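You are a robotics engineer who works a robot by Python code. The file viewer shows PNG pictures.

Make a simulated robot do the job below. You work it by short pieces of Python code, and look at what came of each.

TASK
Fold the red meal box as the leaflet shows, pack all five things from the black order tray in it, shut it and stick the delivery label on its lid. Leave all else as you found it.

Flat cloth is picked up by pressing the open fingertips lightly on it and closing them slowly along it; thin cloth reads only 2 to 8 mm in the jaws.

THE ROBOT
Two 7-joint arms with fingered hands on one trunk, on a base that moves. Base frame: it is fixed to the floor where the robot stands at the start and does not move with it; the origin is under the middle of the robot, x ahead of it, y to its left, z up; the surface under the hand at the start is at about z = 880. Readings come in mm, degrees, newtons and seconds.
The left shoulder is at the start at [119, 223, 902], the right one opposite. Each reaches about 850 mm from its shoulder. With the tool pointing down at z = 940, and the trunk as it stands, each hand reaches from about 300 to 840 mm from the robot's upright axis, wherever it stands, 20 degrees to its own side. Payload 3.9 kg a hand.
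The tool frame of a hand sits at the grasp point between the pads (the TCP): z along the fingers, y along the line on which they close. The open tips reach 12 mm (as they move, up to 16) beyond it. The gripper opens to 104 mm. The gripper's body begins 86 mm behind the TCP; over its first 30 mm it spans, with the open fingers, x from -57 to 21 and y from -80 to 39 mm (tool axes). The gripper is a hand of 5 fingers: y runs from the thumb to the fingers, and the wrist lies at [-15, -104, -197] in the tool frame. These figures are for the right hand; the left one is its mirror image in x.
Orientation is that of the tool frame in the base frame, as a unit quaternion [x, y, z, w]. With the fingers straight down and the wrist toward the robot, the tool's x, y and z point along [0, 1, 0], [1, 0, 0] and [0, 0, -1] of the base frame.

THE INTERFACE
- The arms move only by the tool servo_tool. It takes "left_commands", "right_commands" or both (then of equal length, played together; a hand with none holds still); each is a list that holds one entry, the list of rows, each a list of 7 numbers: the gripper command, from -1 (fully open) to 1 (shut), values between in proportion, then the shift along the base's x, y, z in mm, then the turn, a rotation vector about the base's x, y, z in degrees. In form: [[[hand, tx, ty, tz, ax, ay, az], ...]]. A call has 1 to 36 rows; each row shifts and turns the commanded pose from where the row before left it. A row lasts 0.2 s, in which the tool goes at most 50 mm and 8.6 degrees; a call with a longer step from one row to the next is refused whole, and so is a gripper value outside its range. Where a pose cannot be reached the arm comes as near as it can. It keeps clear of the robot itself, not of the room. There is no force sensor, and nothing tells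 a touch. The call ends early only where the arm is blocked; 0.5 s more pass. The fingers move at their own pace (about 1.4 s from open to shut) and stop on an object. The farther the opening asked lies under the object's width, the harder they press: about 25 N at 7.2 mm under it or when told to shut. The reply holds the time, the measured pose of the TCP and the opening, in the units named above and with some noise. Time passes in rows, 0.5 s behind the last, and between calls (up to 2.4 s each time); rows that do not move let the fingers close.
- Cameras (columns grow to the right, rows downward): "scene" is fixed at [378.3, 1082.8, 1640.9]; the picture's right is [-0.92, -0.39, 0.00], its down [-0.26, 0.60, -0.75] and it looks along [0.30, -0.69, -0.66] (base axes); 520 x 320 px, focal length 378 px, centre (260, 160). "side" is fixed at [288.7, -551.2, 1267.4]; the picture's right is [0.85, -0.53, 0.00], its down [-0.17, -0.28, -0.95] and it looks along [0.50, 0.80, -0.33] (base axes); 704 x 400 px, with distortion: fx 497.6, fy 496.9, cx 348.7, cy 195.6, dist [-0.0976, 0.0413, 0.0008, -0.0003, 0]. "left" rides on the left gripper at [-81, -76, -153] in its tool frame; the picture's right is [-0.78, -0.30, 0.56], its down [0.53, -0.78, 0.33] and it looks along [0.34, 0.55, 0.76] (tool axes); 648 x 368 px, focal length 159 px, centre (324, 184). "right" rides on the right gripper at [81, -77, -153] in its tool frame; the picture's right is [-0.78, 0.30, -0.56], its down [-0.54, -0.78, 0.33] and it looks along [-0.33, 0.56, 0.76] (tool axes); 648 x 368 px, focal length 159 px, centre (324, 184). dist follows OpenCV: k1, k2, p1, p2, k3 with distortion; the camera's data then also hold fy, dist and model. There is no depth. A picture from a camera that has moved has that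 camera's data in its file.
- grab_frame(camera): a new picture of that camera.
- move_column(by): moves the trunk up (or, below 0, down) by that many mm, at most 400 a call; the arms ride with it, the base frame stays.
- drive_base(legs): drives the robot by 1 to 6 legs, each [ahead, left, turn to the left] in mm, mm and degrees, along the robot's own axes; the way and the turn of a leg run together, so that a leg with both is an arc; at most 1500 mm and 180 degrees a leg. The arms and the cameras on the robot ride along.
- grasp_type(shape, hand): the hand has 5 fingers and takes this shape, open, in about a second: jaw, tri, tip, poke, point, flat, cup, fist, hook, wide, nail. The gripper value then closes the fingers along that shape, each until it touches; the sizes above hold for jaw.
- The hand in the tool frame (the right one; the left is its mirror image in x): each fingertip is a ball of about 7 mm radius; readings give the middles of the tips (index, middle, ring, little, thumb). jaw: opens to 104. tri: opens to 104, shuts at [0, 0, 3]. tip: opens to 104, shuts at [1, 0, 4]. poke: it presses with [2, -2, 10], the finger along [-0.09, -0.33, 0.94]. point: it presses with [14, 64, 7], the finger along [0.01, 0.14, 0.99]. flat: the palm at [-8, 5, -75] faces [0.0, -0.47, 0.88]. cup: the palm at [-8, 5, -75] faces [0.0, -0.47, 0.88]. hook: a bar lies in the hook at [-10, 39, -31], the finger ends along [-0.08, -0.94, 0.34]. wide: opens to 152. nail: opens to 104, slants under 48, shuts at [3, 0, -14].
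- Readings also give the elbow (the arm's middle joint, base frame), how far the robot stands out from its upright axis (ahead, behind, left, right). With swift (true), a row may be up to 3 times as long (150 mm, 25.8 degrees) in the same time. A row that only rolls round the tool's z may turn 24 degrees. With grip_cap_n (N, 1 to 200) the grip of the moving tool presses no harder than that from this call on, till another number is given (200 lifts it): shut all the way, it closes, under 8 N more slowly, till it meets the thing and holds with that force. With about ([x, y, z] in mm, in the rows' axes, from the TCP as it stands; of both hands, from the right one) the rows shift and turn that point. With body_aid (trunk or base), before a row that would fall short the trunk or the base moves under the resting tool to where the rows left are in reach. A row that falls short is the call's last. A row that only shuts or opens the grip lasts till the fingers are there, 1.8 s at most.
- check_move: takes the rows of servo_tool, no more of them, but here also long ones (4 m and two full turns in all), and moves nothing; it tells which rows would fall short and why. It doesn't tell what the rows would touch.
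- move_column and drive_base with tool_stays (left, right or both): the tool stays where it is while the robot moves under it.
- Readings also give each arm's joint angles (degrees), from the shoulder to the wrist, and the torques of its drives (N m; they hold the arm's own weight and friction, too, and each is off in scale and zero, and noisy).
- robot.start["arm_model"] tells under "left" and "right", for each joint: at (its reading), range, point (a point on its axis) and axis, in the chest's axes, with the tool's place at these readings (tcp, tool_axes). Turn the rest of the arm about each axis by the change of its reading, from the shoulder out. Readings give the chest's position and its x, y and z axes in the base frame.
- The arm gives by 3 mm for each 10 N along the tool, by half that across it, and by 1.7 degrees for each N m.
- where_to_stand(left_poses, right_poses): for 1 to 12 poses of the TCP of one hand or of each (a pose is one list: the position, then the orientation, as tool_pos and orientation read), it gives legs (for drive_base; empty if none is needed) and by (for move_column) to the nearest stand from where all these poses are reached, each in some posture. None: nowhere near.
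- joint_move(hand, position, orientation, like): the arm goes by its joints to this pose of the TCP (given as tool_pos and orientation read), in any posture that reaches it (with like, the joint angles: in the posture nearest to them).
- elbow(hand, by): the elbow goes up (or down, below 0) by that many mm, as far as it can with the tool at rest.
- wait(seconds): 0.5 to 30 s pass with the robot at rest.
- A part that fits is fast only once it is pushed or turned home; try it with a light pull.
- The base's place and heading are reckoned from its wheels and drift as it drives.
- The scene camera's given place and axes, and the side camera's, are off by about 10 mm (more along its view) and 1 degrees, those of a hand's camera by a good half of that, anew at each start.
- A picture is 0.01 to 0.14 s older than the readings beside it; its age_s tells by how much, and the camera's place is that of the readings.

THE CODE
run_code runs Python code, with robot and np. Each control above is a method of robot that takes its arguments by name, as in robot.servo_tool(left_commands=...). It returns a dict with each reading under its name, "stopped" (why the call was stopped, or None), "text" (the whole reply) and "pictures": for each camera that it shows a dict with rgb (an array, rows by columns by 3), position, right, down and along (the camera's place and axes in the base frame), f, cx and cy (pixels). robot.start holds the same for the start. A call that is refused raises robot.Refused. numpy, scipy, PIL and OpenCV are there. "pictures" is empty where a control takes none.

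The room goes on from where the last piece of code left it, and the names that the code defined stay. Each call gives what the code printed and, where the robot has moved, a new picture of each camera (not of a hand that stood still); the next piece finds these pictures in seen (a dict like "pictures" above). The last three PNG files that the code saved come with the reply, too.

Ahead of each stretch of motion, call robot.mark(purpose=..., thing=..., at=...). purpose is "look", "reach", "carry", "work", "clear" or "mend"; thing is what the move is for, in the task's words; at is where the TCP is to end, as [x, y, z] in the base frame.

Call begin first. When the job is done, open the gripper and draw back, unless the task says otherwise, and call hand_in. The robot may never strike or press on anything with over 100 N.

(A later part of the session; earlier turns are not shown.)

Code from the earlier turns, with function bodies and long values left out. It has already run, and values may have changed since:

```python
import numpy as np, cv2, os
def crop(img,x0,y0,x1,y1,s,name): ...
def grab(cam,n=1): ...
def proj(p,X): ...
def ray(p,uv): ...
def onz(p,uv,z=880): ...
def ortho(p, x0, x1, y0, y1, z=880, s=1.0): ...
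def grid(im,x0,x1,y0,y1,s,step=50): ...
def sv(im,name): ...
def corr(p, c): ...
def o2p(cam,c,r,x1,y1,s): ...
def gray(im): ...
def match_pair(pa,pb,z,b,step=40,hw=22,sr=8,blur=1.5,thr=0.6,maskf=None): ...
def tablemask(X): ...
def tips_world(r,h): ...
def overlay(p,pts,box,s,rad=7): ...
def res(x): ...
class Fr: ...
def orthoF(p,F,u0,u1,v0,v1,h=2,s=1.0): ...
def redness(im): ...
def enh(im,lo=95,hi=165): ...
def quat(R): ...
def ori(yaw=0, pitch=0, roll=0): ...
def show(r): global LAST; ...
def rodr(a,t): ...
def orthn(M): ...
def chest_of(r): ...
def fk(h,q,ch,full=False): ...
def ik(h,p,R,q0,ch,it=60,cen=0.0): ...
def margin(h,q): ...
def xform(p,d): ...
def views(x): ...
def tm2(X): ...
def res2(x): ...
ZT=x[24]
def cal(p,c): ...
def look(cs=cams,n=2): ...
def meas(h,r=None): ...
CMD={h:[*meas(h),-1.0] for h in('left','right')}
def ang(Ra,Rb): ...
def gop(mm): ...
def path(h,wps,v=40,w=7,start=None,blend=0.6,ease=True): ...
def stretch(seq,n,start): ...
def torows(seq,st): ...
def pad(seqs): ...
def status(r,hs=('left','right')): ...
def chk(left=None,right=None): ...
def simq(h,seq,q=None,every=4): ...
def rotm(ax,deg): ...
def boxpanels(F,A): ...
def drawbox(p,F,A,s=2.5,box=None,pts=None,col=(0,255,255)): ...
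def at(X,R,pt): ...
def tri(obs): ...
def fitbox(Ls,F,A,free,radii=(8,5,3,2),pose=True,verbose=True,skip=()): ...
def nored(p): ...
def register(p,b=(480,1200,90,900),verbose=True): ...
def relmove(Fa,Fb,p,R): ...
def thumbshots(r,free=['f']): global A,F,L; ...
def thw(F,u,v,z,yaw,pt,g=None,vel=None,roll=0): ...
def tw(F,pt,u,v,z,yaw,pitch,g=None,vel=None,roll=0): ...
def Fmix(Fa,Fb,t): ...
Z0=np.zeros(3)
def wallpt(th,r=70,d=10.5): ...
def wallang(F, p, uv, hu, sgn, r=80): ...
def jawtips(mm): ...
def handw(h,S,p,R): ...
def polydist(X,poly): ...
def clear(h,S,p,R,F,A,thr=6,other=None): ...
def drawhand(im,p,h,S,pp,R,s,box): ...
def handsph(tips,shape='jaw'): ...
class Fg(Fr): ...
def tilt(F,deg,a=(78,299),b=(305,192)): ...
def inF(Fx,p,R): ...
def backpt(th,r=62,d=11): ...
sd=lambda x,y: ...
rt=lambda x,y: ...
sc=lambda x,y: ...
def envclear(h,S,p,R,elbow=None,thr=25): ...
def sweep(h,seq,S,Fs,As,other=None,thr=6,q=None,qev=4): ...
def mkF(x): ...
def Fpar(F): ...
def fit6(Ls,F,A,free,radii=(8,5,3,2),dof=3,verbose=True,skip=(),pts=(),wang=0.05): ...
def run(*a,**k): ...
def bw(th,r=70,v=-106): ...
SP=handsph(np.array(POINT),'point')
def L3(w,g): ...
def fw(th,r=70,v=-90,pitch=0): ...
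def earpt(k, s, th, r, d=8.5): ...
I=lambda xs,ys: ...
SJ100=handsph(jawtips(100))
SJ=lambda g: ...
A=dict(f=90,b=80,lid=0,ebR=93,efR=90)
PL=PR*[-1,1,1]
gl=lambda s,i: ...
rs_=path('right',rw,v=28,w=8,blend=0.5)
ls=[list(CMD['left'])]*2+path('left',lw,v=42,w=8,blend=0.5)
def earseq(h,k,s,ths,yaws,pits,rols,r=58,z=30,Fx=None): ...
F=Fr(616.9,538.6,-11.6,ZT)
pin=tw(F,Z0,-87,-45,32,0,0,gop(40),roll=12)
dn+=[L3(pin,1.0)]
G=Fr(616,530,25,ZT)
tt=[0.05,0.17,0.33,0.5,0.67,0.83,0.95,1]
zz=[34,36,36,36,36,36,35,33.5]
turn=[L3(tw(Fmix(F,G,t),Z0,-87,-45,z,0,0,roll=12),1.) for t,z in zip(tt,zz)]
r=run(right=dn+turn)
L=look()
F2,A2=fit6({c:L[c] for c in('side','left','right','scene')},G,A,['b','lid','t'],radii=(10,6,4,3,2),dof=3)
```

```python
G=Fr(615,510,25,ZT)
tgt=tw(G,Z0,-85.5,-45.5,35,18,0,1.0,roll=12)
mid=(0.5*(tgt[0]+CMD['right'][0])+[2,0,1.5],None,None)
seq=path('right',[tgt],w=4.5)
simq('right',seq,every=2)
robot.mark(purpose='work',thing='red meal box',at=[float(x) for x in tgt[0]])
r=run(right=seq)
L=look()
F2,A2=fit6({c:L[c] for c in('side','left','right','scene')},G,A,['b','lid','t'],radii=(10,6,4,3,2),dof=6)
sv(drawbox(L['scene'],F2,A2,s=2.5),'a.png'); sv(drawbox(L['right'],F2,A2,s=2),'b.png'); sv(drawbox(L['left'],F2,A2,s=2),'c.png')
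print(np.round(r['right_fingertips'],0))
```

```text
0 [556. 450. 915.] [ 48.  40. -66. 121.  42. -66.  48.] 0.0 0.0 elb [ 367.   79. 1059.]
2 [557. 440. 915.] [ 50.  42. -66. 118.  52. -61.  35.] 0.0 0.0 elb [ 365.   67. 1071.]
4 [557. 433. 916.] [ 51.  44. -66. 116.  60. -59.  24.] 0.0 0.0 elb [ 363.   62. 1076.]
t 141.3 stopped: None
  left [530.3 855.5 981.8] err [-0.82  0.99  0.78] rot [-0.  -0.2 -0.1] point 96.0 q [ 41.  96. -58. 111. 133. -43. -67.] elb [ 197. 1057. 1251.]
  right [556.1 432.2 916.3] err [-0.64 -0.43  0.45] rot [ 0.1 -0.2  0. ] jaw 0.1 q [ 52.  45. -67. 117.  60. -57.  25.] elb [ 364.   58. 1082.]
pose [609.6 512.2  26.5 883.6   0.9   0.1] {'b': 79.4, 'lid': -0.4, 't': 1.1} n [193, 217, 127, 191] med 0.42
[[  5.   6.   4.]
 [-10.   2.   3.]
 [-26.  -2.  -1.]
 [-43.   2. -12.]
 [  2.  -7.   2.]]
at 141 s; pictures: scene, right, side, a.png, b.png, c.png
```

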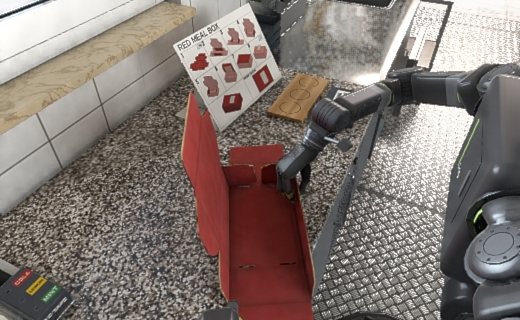

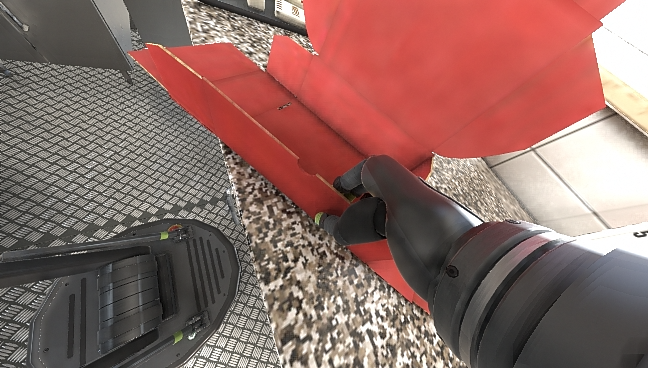

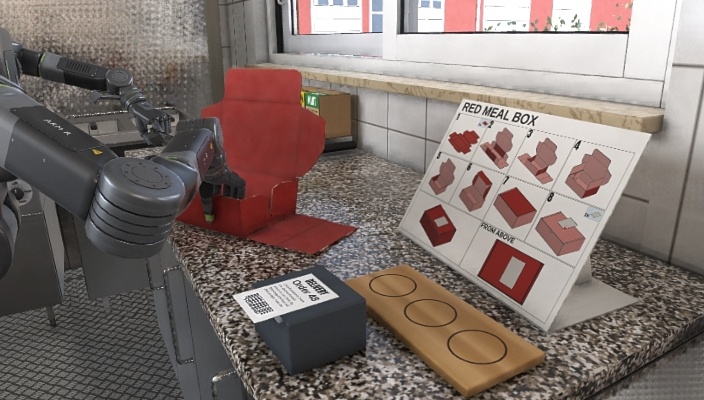

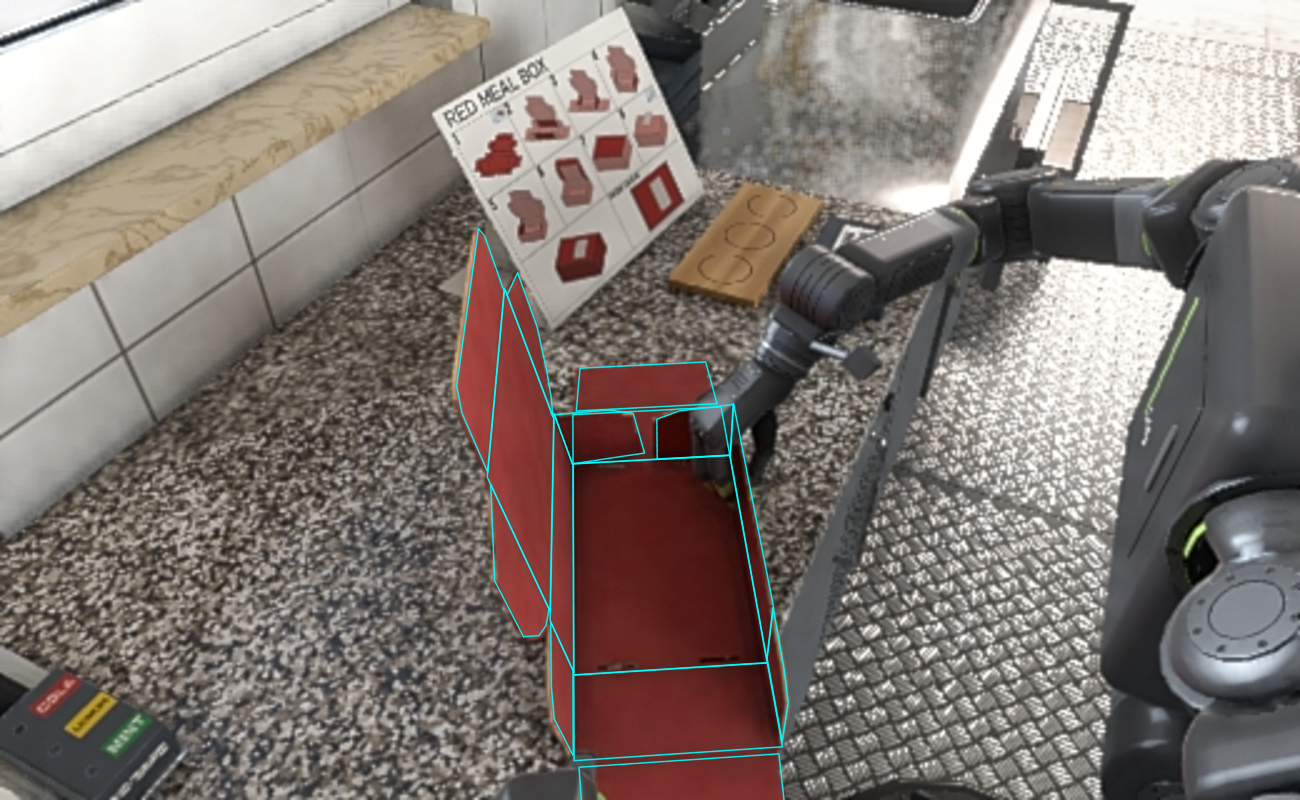

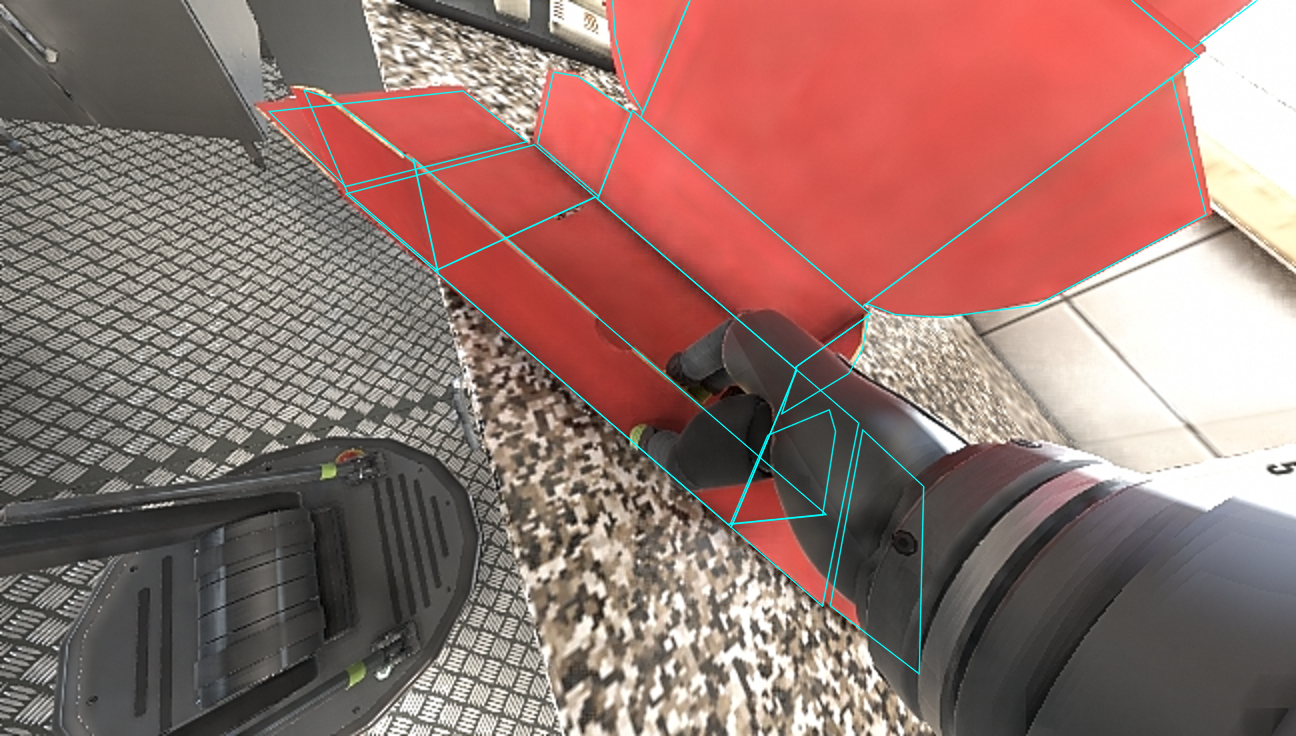

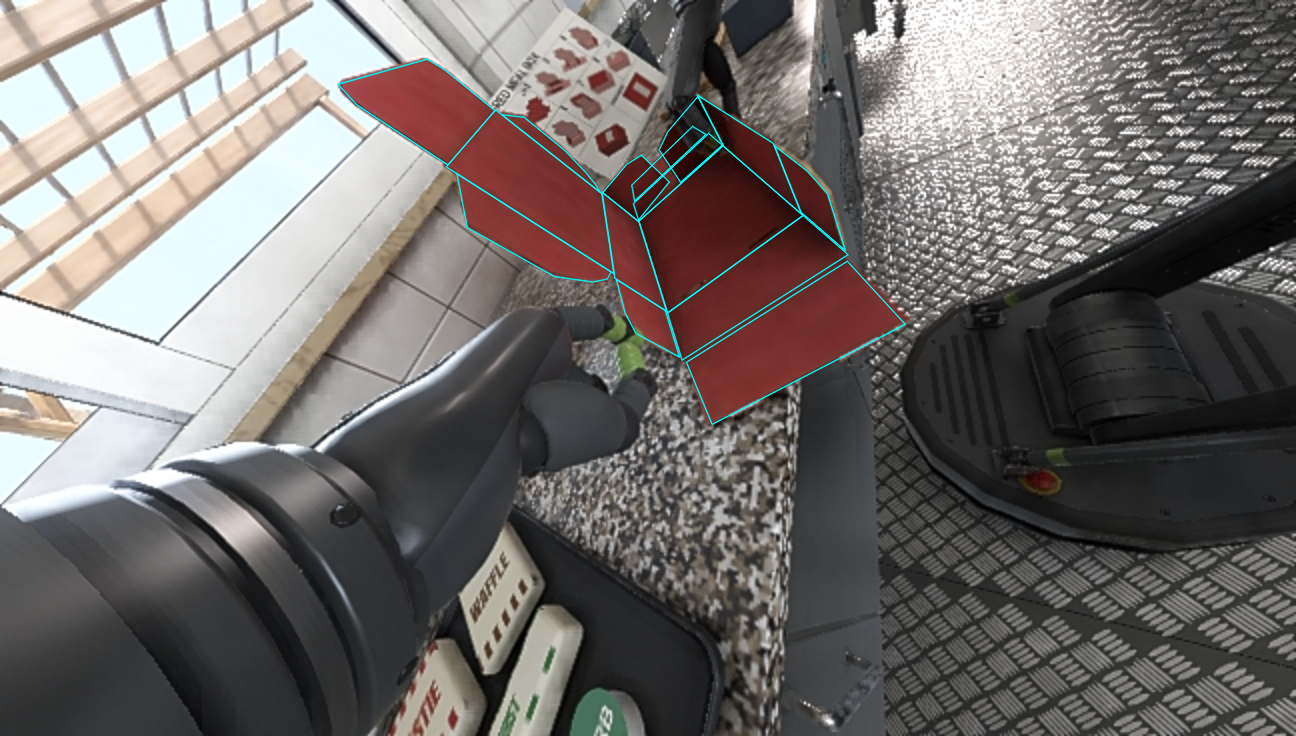

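```python
G=Fr(610.5,511.8,26.4,ZT)
holdR=tw(G,Z0,-70,12,5.0,6,-3,gop(100))
op=[[CMD['right'][0]+[0,0,-2.5],CMD['right'][1],1.0],[CMD['right'][0]+[0,0,-2.5],CMD['right'][1],gop(36)]]
hs=op+path('right',[tw(G,Z0,-80,-15,30,11,-1,gop(75),roll=6),tw(G,Z0,-70,12,22,6,-3,gop(100)),holdR+(9,)],v=14,start=op[-1])
sweep('right',hs,SJ,G,A,thr=3,qev=5)
preL=path('left',[tw(G,PL,108,245,66,-94,14,roll=-5),tw(G,PL,118,200,27,-97,16,roll=-8)],v=26)
sweep('left',preL,SP,G,A,thr=8)
print(len(hs),len(preL))
```

```text
0 [557. 433. 913.] [ 51.  44. -66. 116.  60. -58.  24.]  idx-f:-0 thumb-f:-6 
5 [544. 474. 908.] [ 52.  33. -71. 120.  39. -73.  43.]   
7 [542. 491. 898.]   idx-base:1 mid-base:0 mid-table:3 
8 [542. 491. 890.]   idx-base:-7 mid-base:-8 ring-base:-4 thumb-f:-1 mid-table:-5 
9 [542. 491. 886.] [ 52.  28. -76. 118.  32. -77.  49.]  idx-base:-6 mid-base:-6 ring-base:-8 thumb-f:-3 palm-f:1 mid-table:-9 
0 [540. 852. 973.] [ 41.  93. -57. 108. 133. -45. -68.]   
4 [600. 824. 911.] [ 27.  65. -32.  86. 119. -66. -68.]   
6 [617. 804. 888.] [ 27.  54. -26.  79. 110. -73. -68.]   
10 7
at 141 s; pictures: none, as the robot has not moved
```

```python
robot.mark(purpose='reach',thing='base and left back ear of the red meal box',at=[float(x) for x in preL[-1][0]])
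r=run(right=hs,left=[list(CMD['left'])]*3+preL)
L=look()
F2,A2=fit6({c:L[c] for c in('side','left','right','scene')},G,A,['b','lid','t'],radii=(8,6,4,3,2),dof=3)
sv(drawbox(L['scene'],F2,A2,s=2.5),'a.png'); sv(drawbox(L['right'],F2,A2,s=2),'b.png'); sv(drawbox(L['left'],F2,A2,s=2),'c.png')
print(F2.l(tips_world(r,'right')).round(1)); print(F2.l(tips_world(r,'left')).round(1)[[0,4]], r['left_fingertips'][0])
```

```text
t 145.7 stopped: None
  left [617.9 803.3 889. ] err [ 0.57 -1.19  1.16] rot [ 0.   0.2 -0. ] point 96.0 q [ 46.  65. -60.  80. 130. -60. -76.] elb [ 318. 1010. 1127.]
  right [541.9 492.6 894.5] err [-0.56  1.18  8.65] rot [ 1.  -2.4 -0. ] jaw 95.2 q [ 51.  29. -76. 120.  30. -77.  50.] elb [ 400.  134. 1048.]
pose [611.8 512.5  26.8 880.8   0.    0. ] {'b': 81.1, 'lid': -0.8, 't': -2.6} n [201, 194, 140, 187] med 0.53
[[ -15.7   25.1   10.2]
 [  -4.6    9.5    9.9]
 [ -11.6   -8.7   13. ]
 [ -11.2  -22.8   31.6]
 [-128.7    7.5   11.6]]
[[117.4 198.9  26.8]
 [120.5 236.   45.6]] [-13.9, 62.3, 0.2]
at 146 s; pictures: scene, right, left, side, a.png, b.png, c.png
```

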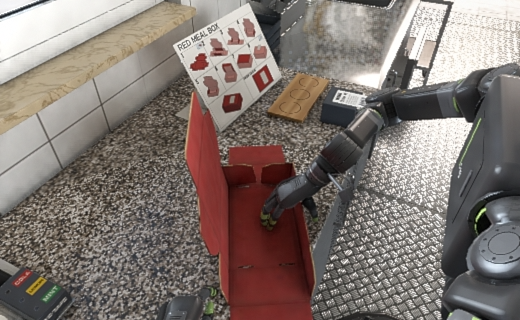

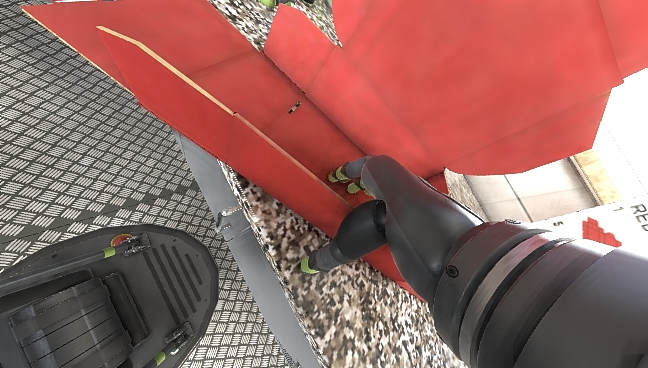

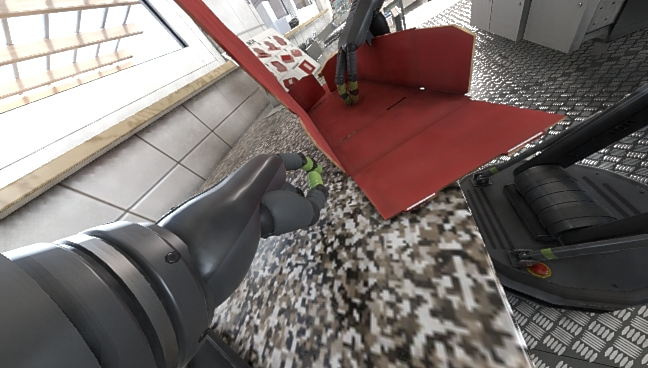

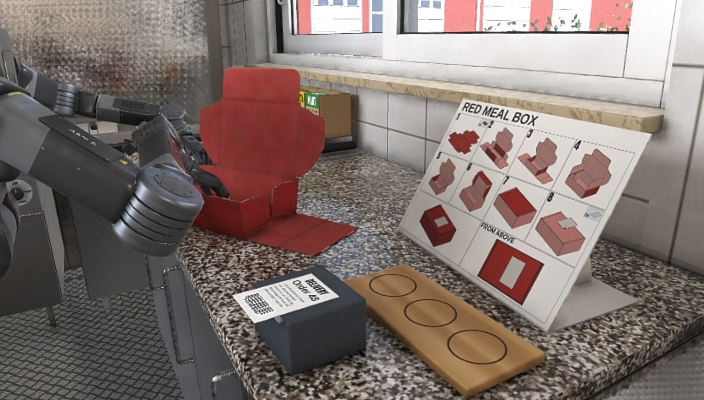

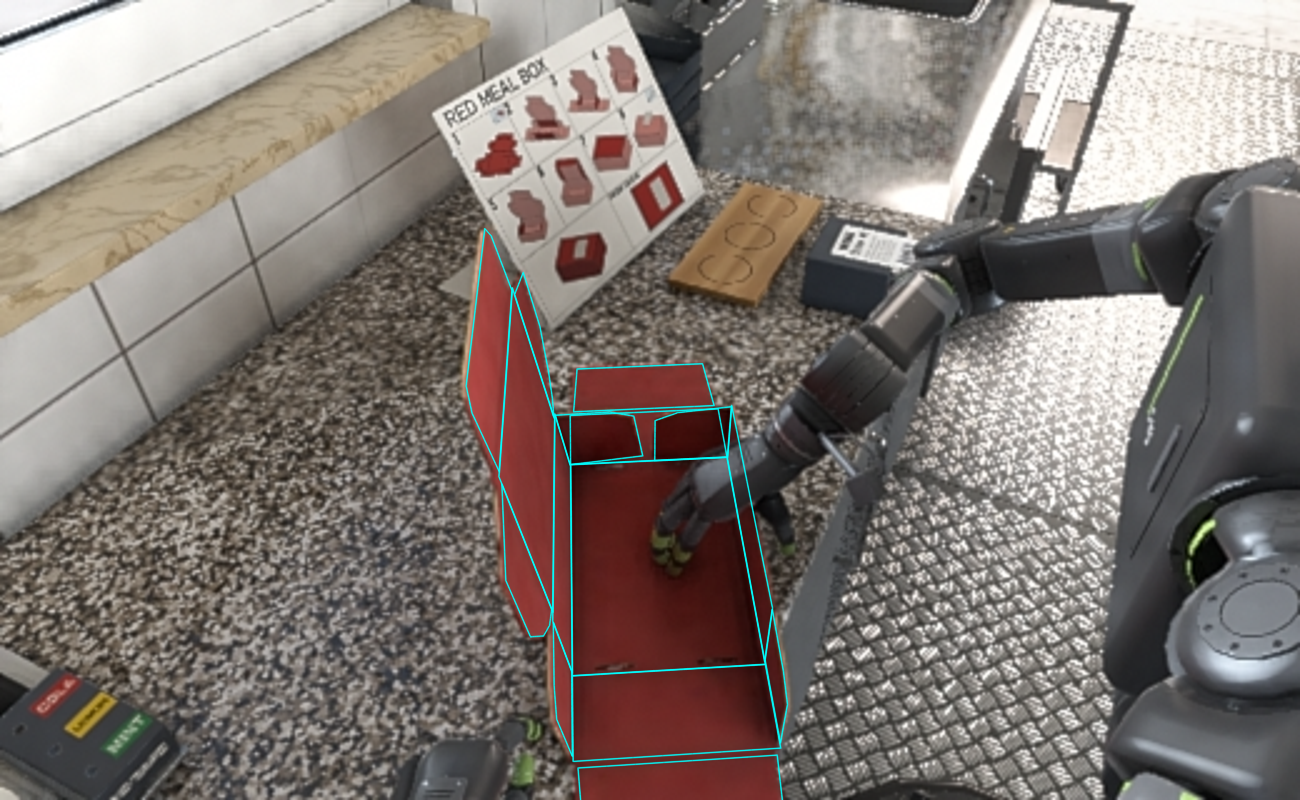

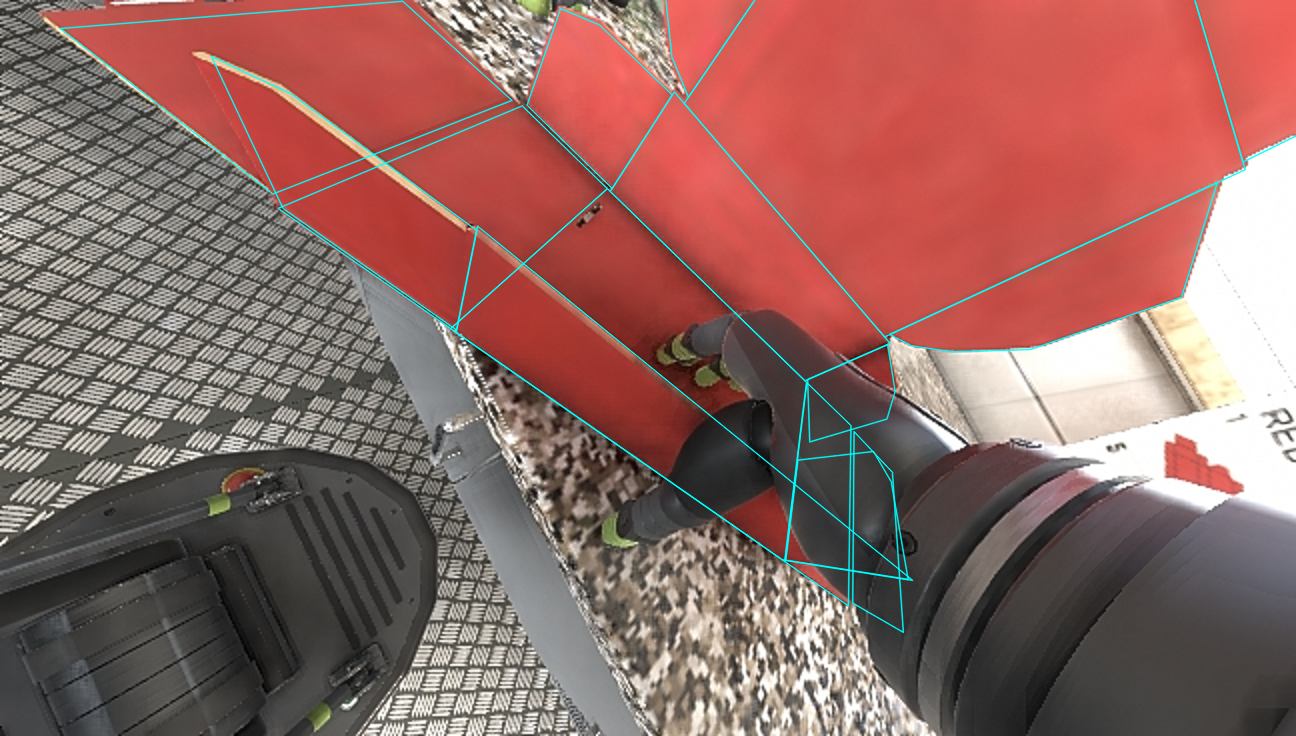

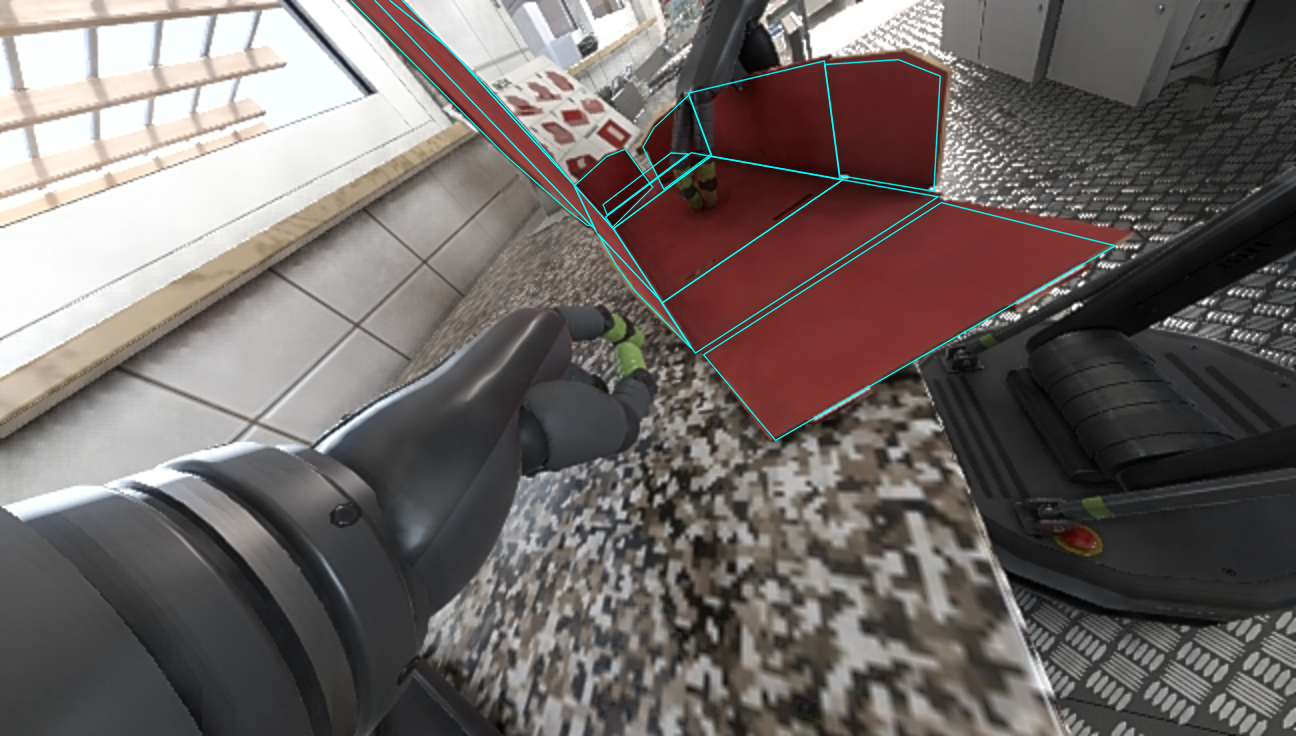

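```python
G=Fr(611.8,512.5,26.8,ZT); A=dict(f=90,b=81,lid=-1,ebR=93,efR=90)
thE2=np.array([0,15,30,45,60,75,90,105,117,127,135.])
pR,RR_=meas('right'); oR=('right',SJ100,pR,RR_)
ebL=earseq('left','b',1,thE2,I([0,60,139],[97,85,66]),I([0,60,139],[16,16,12]),I([0,60,139],[8,2,-3]),r=60,z=25,Fx=G)
print('eb'); qL=sweep('left',ebL,SP,G,lambda i:dict(A,ebL=thE2[i]),thr=8,other=oR,qev=2)
trL=path('left',[ebL[8],ebL[6],tw(G,PL,0,175,30,-82,12),tw(G,PL,-60,226,32,-92,8,roll=4),tw(G,PL,-100,230,32,-97,6,roll=8),tw(G,PL,-106,194,32,-97,6,roll=8)],v=28,blend=0.4,start=ebL[-1])
print('tr'); qL=sweep('left',trL,SP,G,dict(A,ebL=90),q=qL,thr=6,other=oR,qev=2)
efL=earseq('left','f',1,thE2,I([0,60,139],[97,97,97]),I([0,60,139],[6,10,14]),I([0,60,139],[-8,-8,-13]),r=60,z=34,Fx=G)
print('ef'); qL=sweep('left',efL,SP,G,lambda i:dict(A,ebL=90,efL=thE2[i]),q=qL,thr=8,other=oR,qev=2)
chk(left=ebL+trL+efL)
```

```text
eb
0 [601. 786. 886.] [ 36.  64. -49.  85. 124. -59. -71.]  idx-ebL:-4 thumb-ebL:5 
1 [584. 779. 886.]   idx-ebL:-4 
2 [570. 768. 886.] [ 17.  68. -33. 100. 114. -48. -61.]  idx-ebL:-4 
3 [558. 754. 887.]   idx-ebL:-3 
4 [550. 738. 887.] [  8.  69. -28. 112. 100. -36. -46.]  idx-ebL:-2 
5 [546. 721. 888.]   idx-ebL:-1 
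6 [545. 705. 889.] [ 11.  68. -35. 121.  70. -31. -14.]  idx-ebL:-1 
7 [549. 689. 890.]   idx-ebL:0 
8 [554. 678. 891.] [ 13.  61. -36. 125.  47. -41.   8.]  idx-ebL:1 
9 [560. 669. 892.]   idx-ebL:2 
10 [565. 664. 893.] [ 16.  56. -38. 126.  37. -48.  17.]  idx-ebL:2 
tr
0 [558. 672. 892.] [ 16.  61. -39. 126.  42. -42.  14.]  idx-ebL:-7 thumb-ebL:-6 
1 [549. 694. 890.]   idx-ebL:-8 
2 [533. 712. 892.] [ 19.  75. -46. 123.  74. -26. -14.]   
4 [487. 735. 899.] [ 15.  85. -47. 128.  86. -22. -28.]   
6 [438. 747. 905.] [ 12.  95. -50. 134.  91. -18. -40.]   
7 [416. 737. 907.] [ 11.  96. -51. 139.  75. -17. -29.]   
8 [418. 715. 907.] [ 13.  91. -51. 141.  64. -23. -18.]   
9 [422. 702. 907.] [ 14.  87. -50. 142.  61. -27. -14.]   
ef
0 [433. 703. 909.] [ 15.  86. -49. 140.  65. -29. -18.]  idx-efL:0 thumb-efL:7 
1 [447. 711. 908.]   idx-efL:0 
2 [463. 714. 907.] [ 17.  84. -48. 134.  78. -28. -31.]  idx-efL:0 
3 [479. 713. 906.]   idx-efL:0 
4 [494. 708. 905.] [ 19.  79. -45. 128.  84. -31. -37.]  idx-efL:-0 
5 [508. 700. 904.]   idx-efL:-0 
6 [519. 688. 904.] [ 21.  72. -44. 126.  79. -35. -35.]  idx-efL:-0 
7 [527. 674. 903.]   idx-efL:-1 
8 [530. 661. 903.] [ 22.  66. -45. 125.  71. -36. -30.]  idx-efL:-1 
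9 [531. 651. 902.]   idx-efL:-1 
10 [530. 642. 902.] [ 22.  63. -46. 126.  65. -37. -26.]  idx-efL:-1 lit-ebL:7 
32 rows: every row is in reach
left fingertips at the last pose, as now bent (base frame): [[535.0, 580.0, 914.0], [521.0, 661.0, 958.0], [533.0, 669.0, 965.0], [542.0, 674.0, 972.0], [515.0, 611.0, 931.0]]
at 146 s; pictures: scene, side
```

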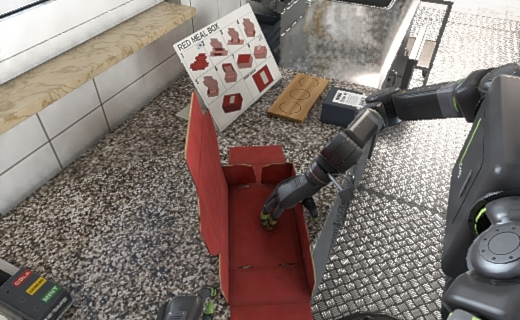

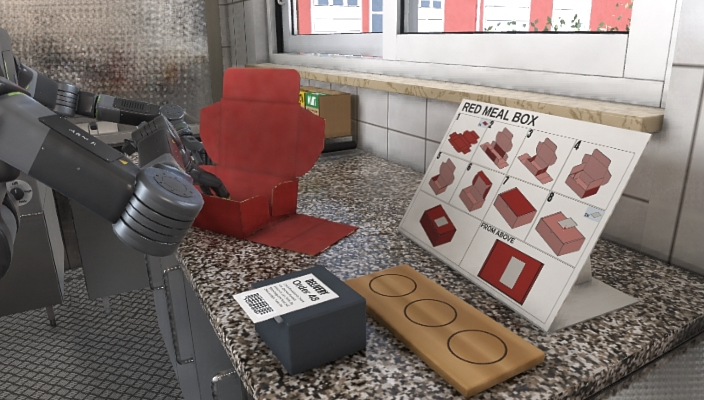

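```python
robot.mark(purpose='work',thing='left back ear of the red meal box',at=[float(x) for x in ebL[-1][0]])
r=run(left=ebL)
L=look()
F2,A2=fit6({c:L[c] for c in('side','left','right','scene')},G,dict(A,ebL=129),['b','lid','t'],radii=(8,6,4,3,2),dof=3)
sv(drawbox(L['scene'],F2,A2,s=2.5),'a.png'); sv(drawbox(L['right'],F2,A2,s=2),'b.png'); sv(drawbox(L['left'],F2,A2,s=2),'c.png')
print(F2.l(tips_world(r,'left')).round(1)[[0,4]], r['left_fingertips'][0])
```

```text
t 148.5 stopped: None
  left [566.5 662.7 892.3] err [ 1.51 -1.03 -0.27] rot [-0.4 -0.1 -0.4] point 96.0 q [ 33.  64. -60. 127.  32. -41.  32.] elb [ 295. 1010. 1101.]
  right [546.3 495.7 895.1] err [3.84 4.28 9.25] rot [ 1.1 -2.7  0.2] jaw 95.5 q [ 52.  28. -75. 119.  30. -76.  49.] elb [ 402.  135. 1049.]
pose [610.7 511.7  26.9 880.8   0.    0. ] {'b': 83.5, 'lid': -1.3, 't': 0.3} n [199, 141, 122, 181] med 0.49
[[ 39.4  92.5  24. ]
 [ 20.7 123.8  44.3]] [-14.6, 62.6, 0.1]
at 149 s; pictures: scene, right, left, side, a.png, b.png, c.png
```

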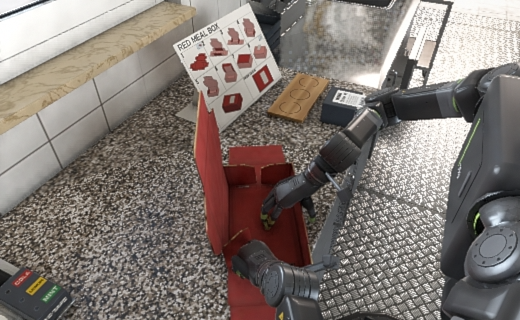

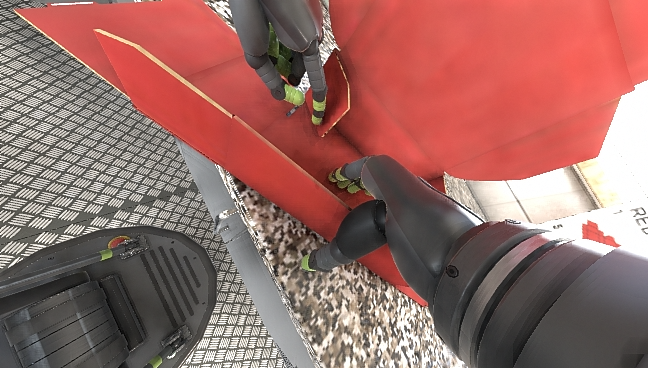

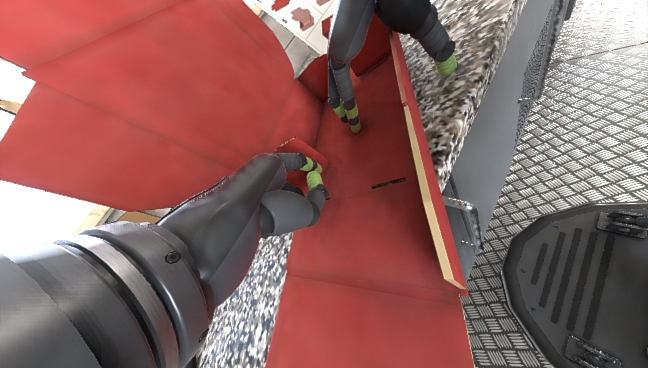

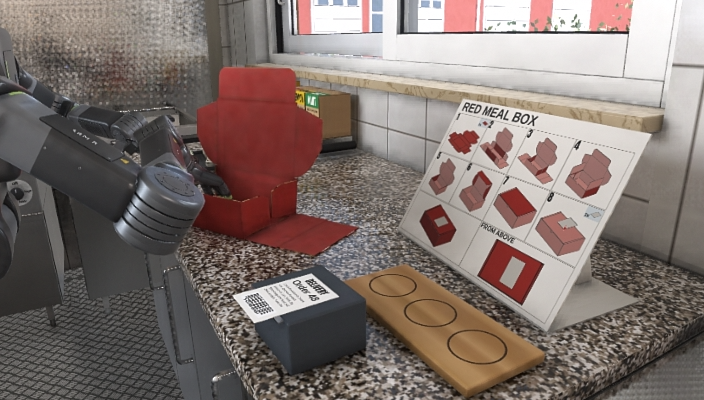

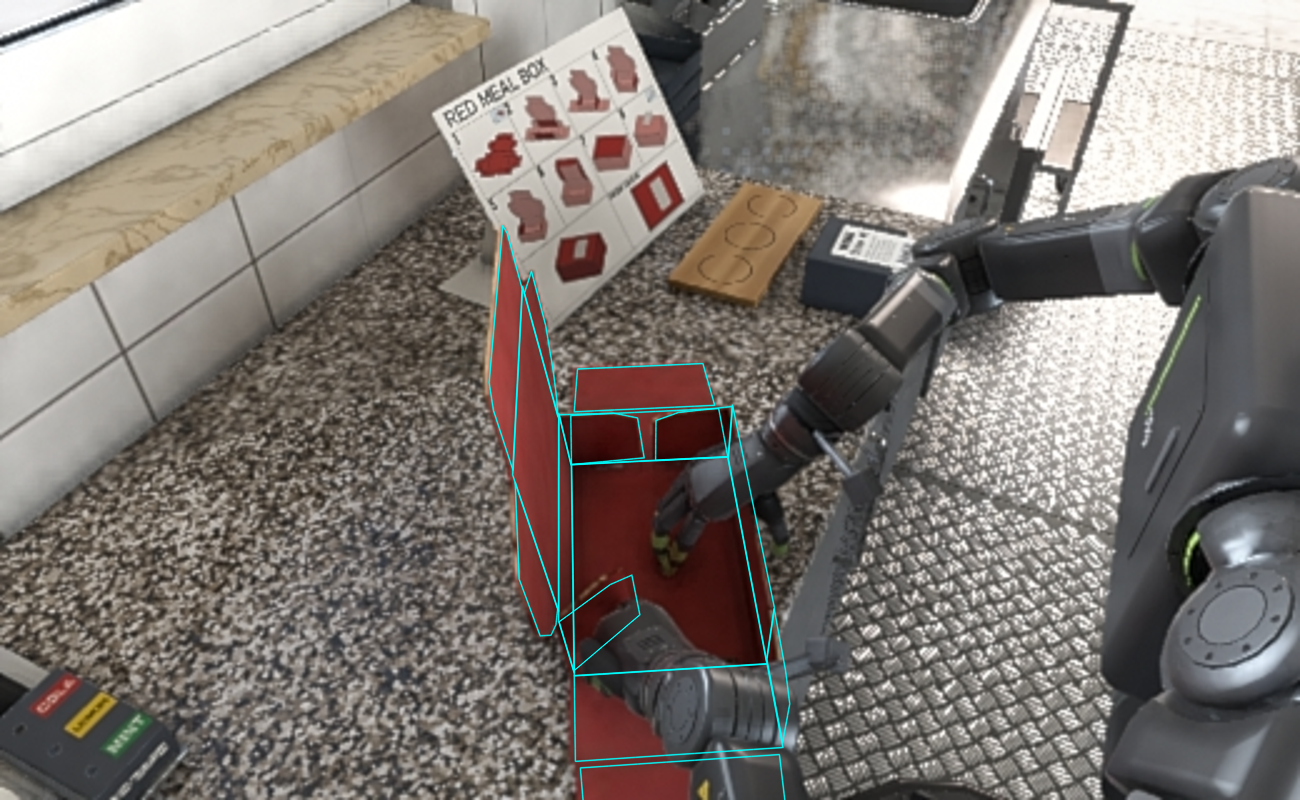

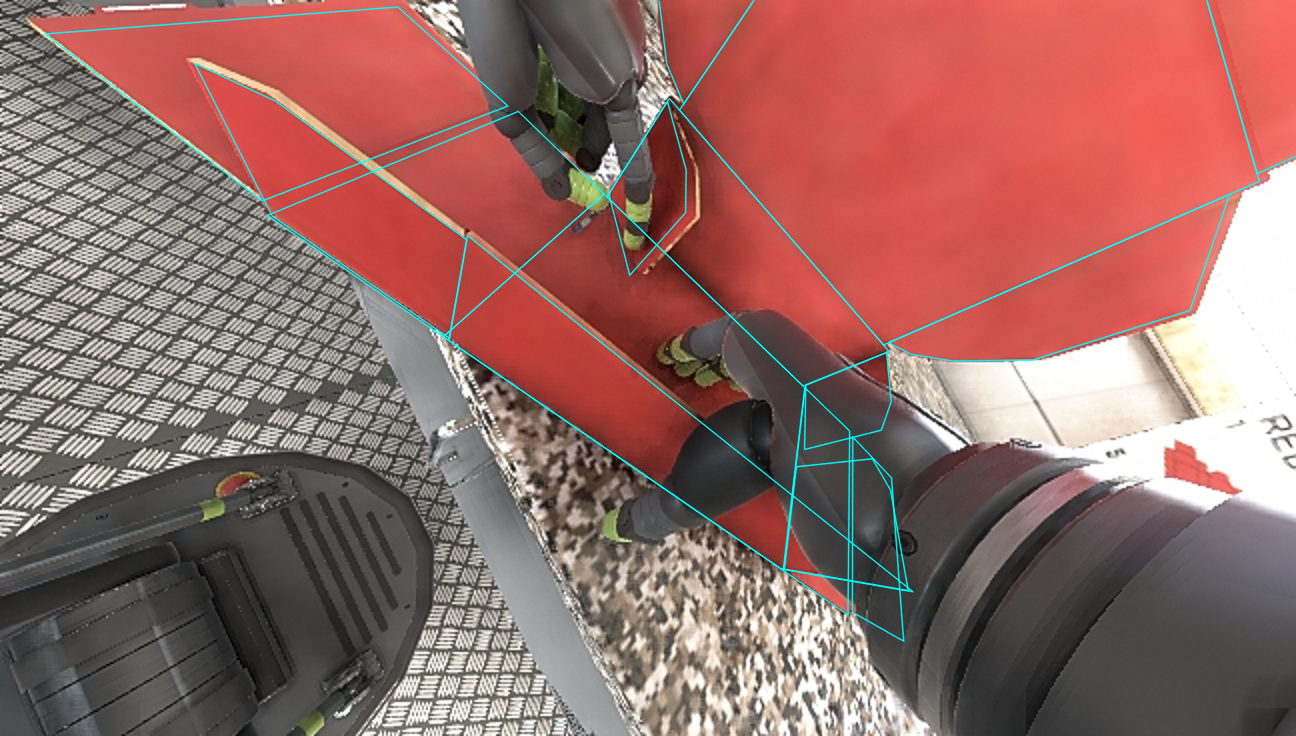

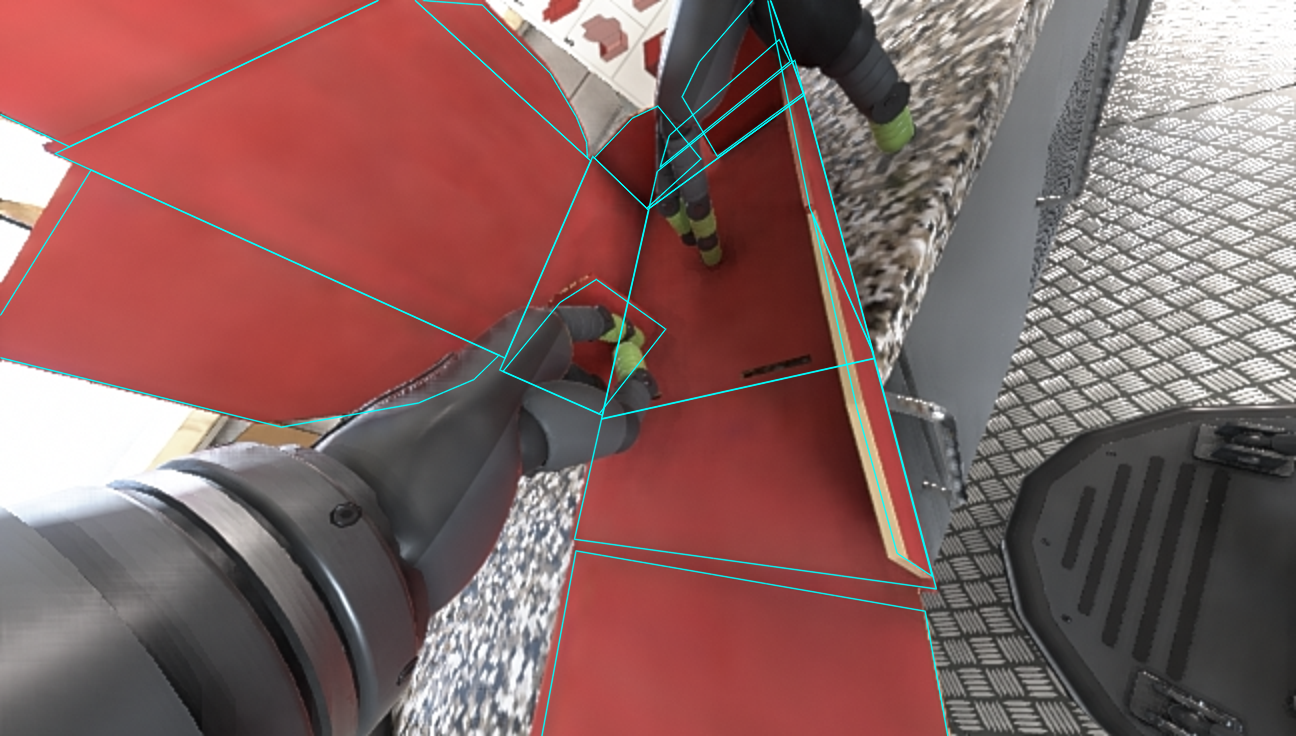

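```python
G=Fr(611.2,512.1,26.85,ZT); A.update(b=83.5,ebL=95)
trL=path('left',[ebL[8],ebL[6],tw(G,PL,0,175,30,-82,13),tw(G,PL,-60,226,32,-92,12,roll=2),tw(G,PL,-100,230,32,-97,12,roll=5),tw(G,PL,-106,194,32,-97,12,roll=5)],v=28,blend=0.4)
thE3=np.array([0,15,30,45,60,75,90,103,114,124,131.])
efL=earseq('left','f',1,thE3,I([0,60,139],[97,97,97]),I([0,60,139],[12,12,14]),I([0,60,139],[-5,-7,-13]),r=60,z=35,Fx=G)
print('tr'); qL=sweep('left',trL,SP,G,A,thr=6,other=oR,qev=4)
print('ef'); qL=sweep('left',efL,SP,G,lambda i:dict(A,efL=thE3[i]),q=qL,thr=-3,other=oR,qev=4)
robot.mark(purpose='work',thing='left front ear of the red meal box',at=[float(x) for x in efL[-1][0]])
r=run(left=trL+efL)
L=look()
F2,A2=fit6({c:L[c] for c in('side','left','right','scene')},G,dict(A,efL=129),['b','lid','t'],radii=(8,6,4,3,2),dof=3)
sv(drawbox(L['scene'],F2,A2,s=2.5),'a.png'); sv(drawbox(L['right'],F2,A2,s=2),'b.png'); sv(drawbox(L['left'],F2,A2,s=2),'c.png')
print(F2.l(tips_world(r,'left')).round(1)[[0,4]], r['left_fingertips'][0])
```

```text
tr
0 [559. 672. 892.] [ 32.  67. -59. 126.  37. -36.  26.]  idx-ebL:-8 thumb-ebL:0 
1 [549. 694. 890.]   idx-ebL:-6 
4 [486. 734. 897.] [ 27.  86. -61. 127.  91. -18. -33.]   
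8 [418. 713. 900.] [ 17.  92. -58. 137.  88. -15. -42.]   
9 [422. 701. 900.] [ 16.  89. -56. 138.  78. -17. -32.]   
ef
0 [433. 702. 903.] [ 16.  88. -54. 136.  82. -19. -35.]   
4 [494. 707. 904.] [ 18.  79. -46. 127.  89. -29. -41.]   
8 [529. 664. 903.] [ 22.  67. -45. 126.  72. -35. -31.]   
10 [530. 646. 903.] [ 22.  64. -46. 127.  65. -37. -26.]   
t 153.9 stopped: None
  left [529.3 645.2 903.8] err [-0.82 -0.76  0.64] rot [-0.2  0.2  0. ] point 0.1 q [ 43.  69. -70. 127.  62. -28. -17.] elb [ 292. 1023. 1136.]
  right [542.7 495.4 894.6] err [0.24 3.98 8.75] rot [ 1.1 -2.5  0.2] jaw 95.8 q [ 52.  28. -75. 120.  30. -77.  50.] elb [ 404.  133. 1046.]
pose [610.8 511.6  26.9 880.8   0.    0. ] {'b': 83.2, 'lid': -0.5, 't': -0.6} n [195, 196, 109, 194] med 0.49
[[-36.5  96.7  34.7]
 [-40.4 135.3  52.5]] [-13.8, 63.6, 0.3]
at 154 s; pictures: scene, left, side, a.png, b.png, c.png
```

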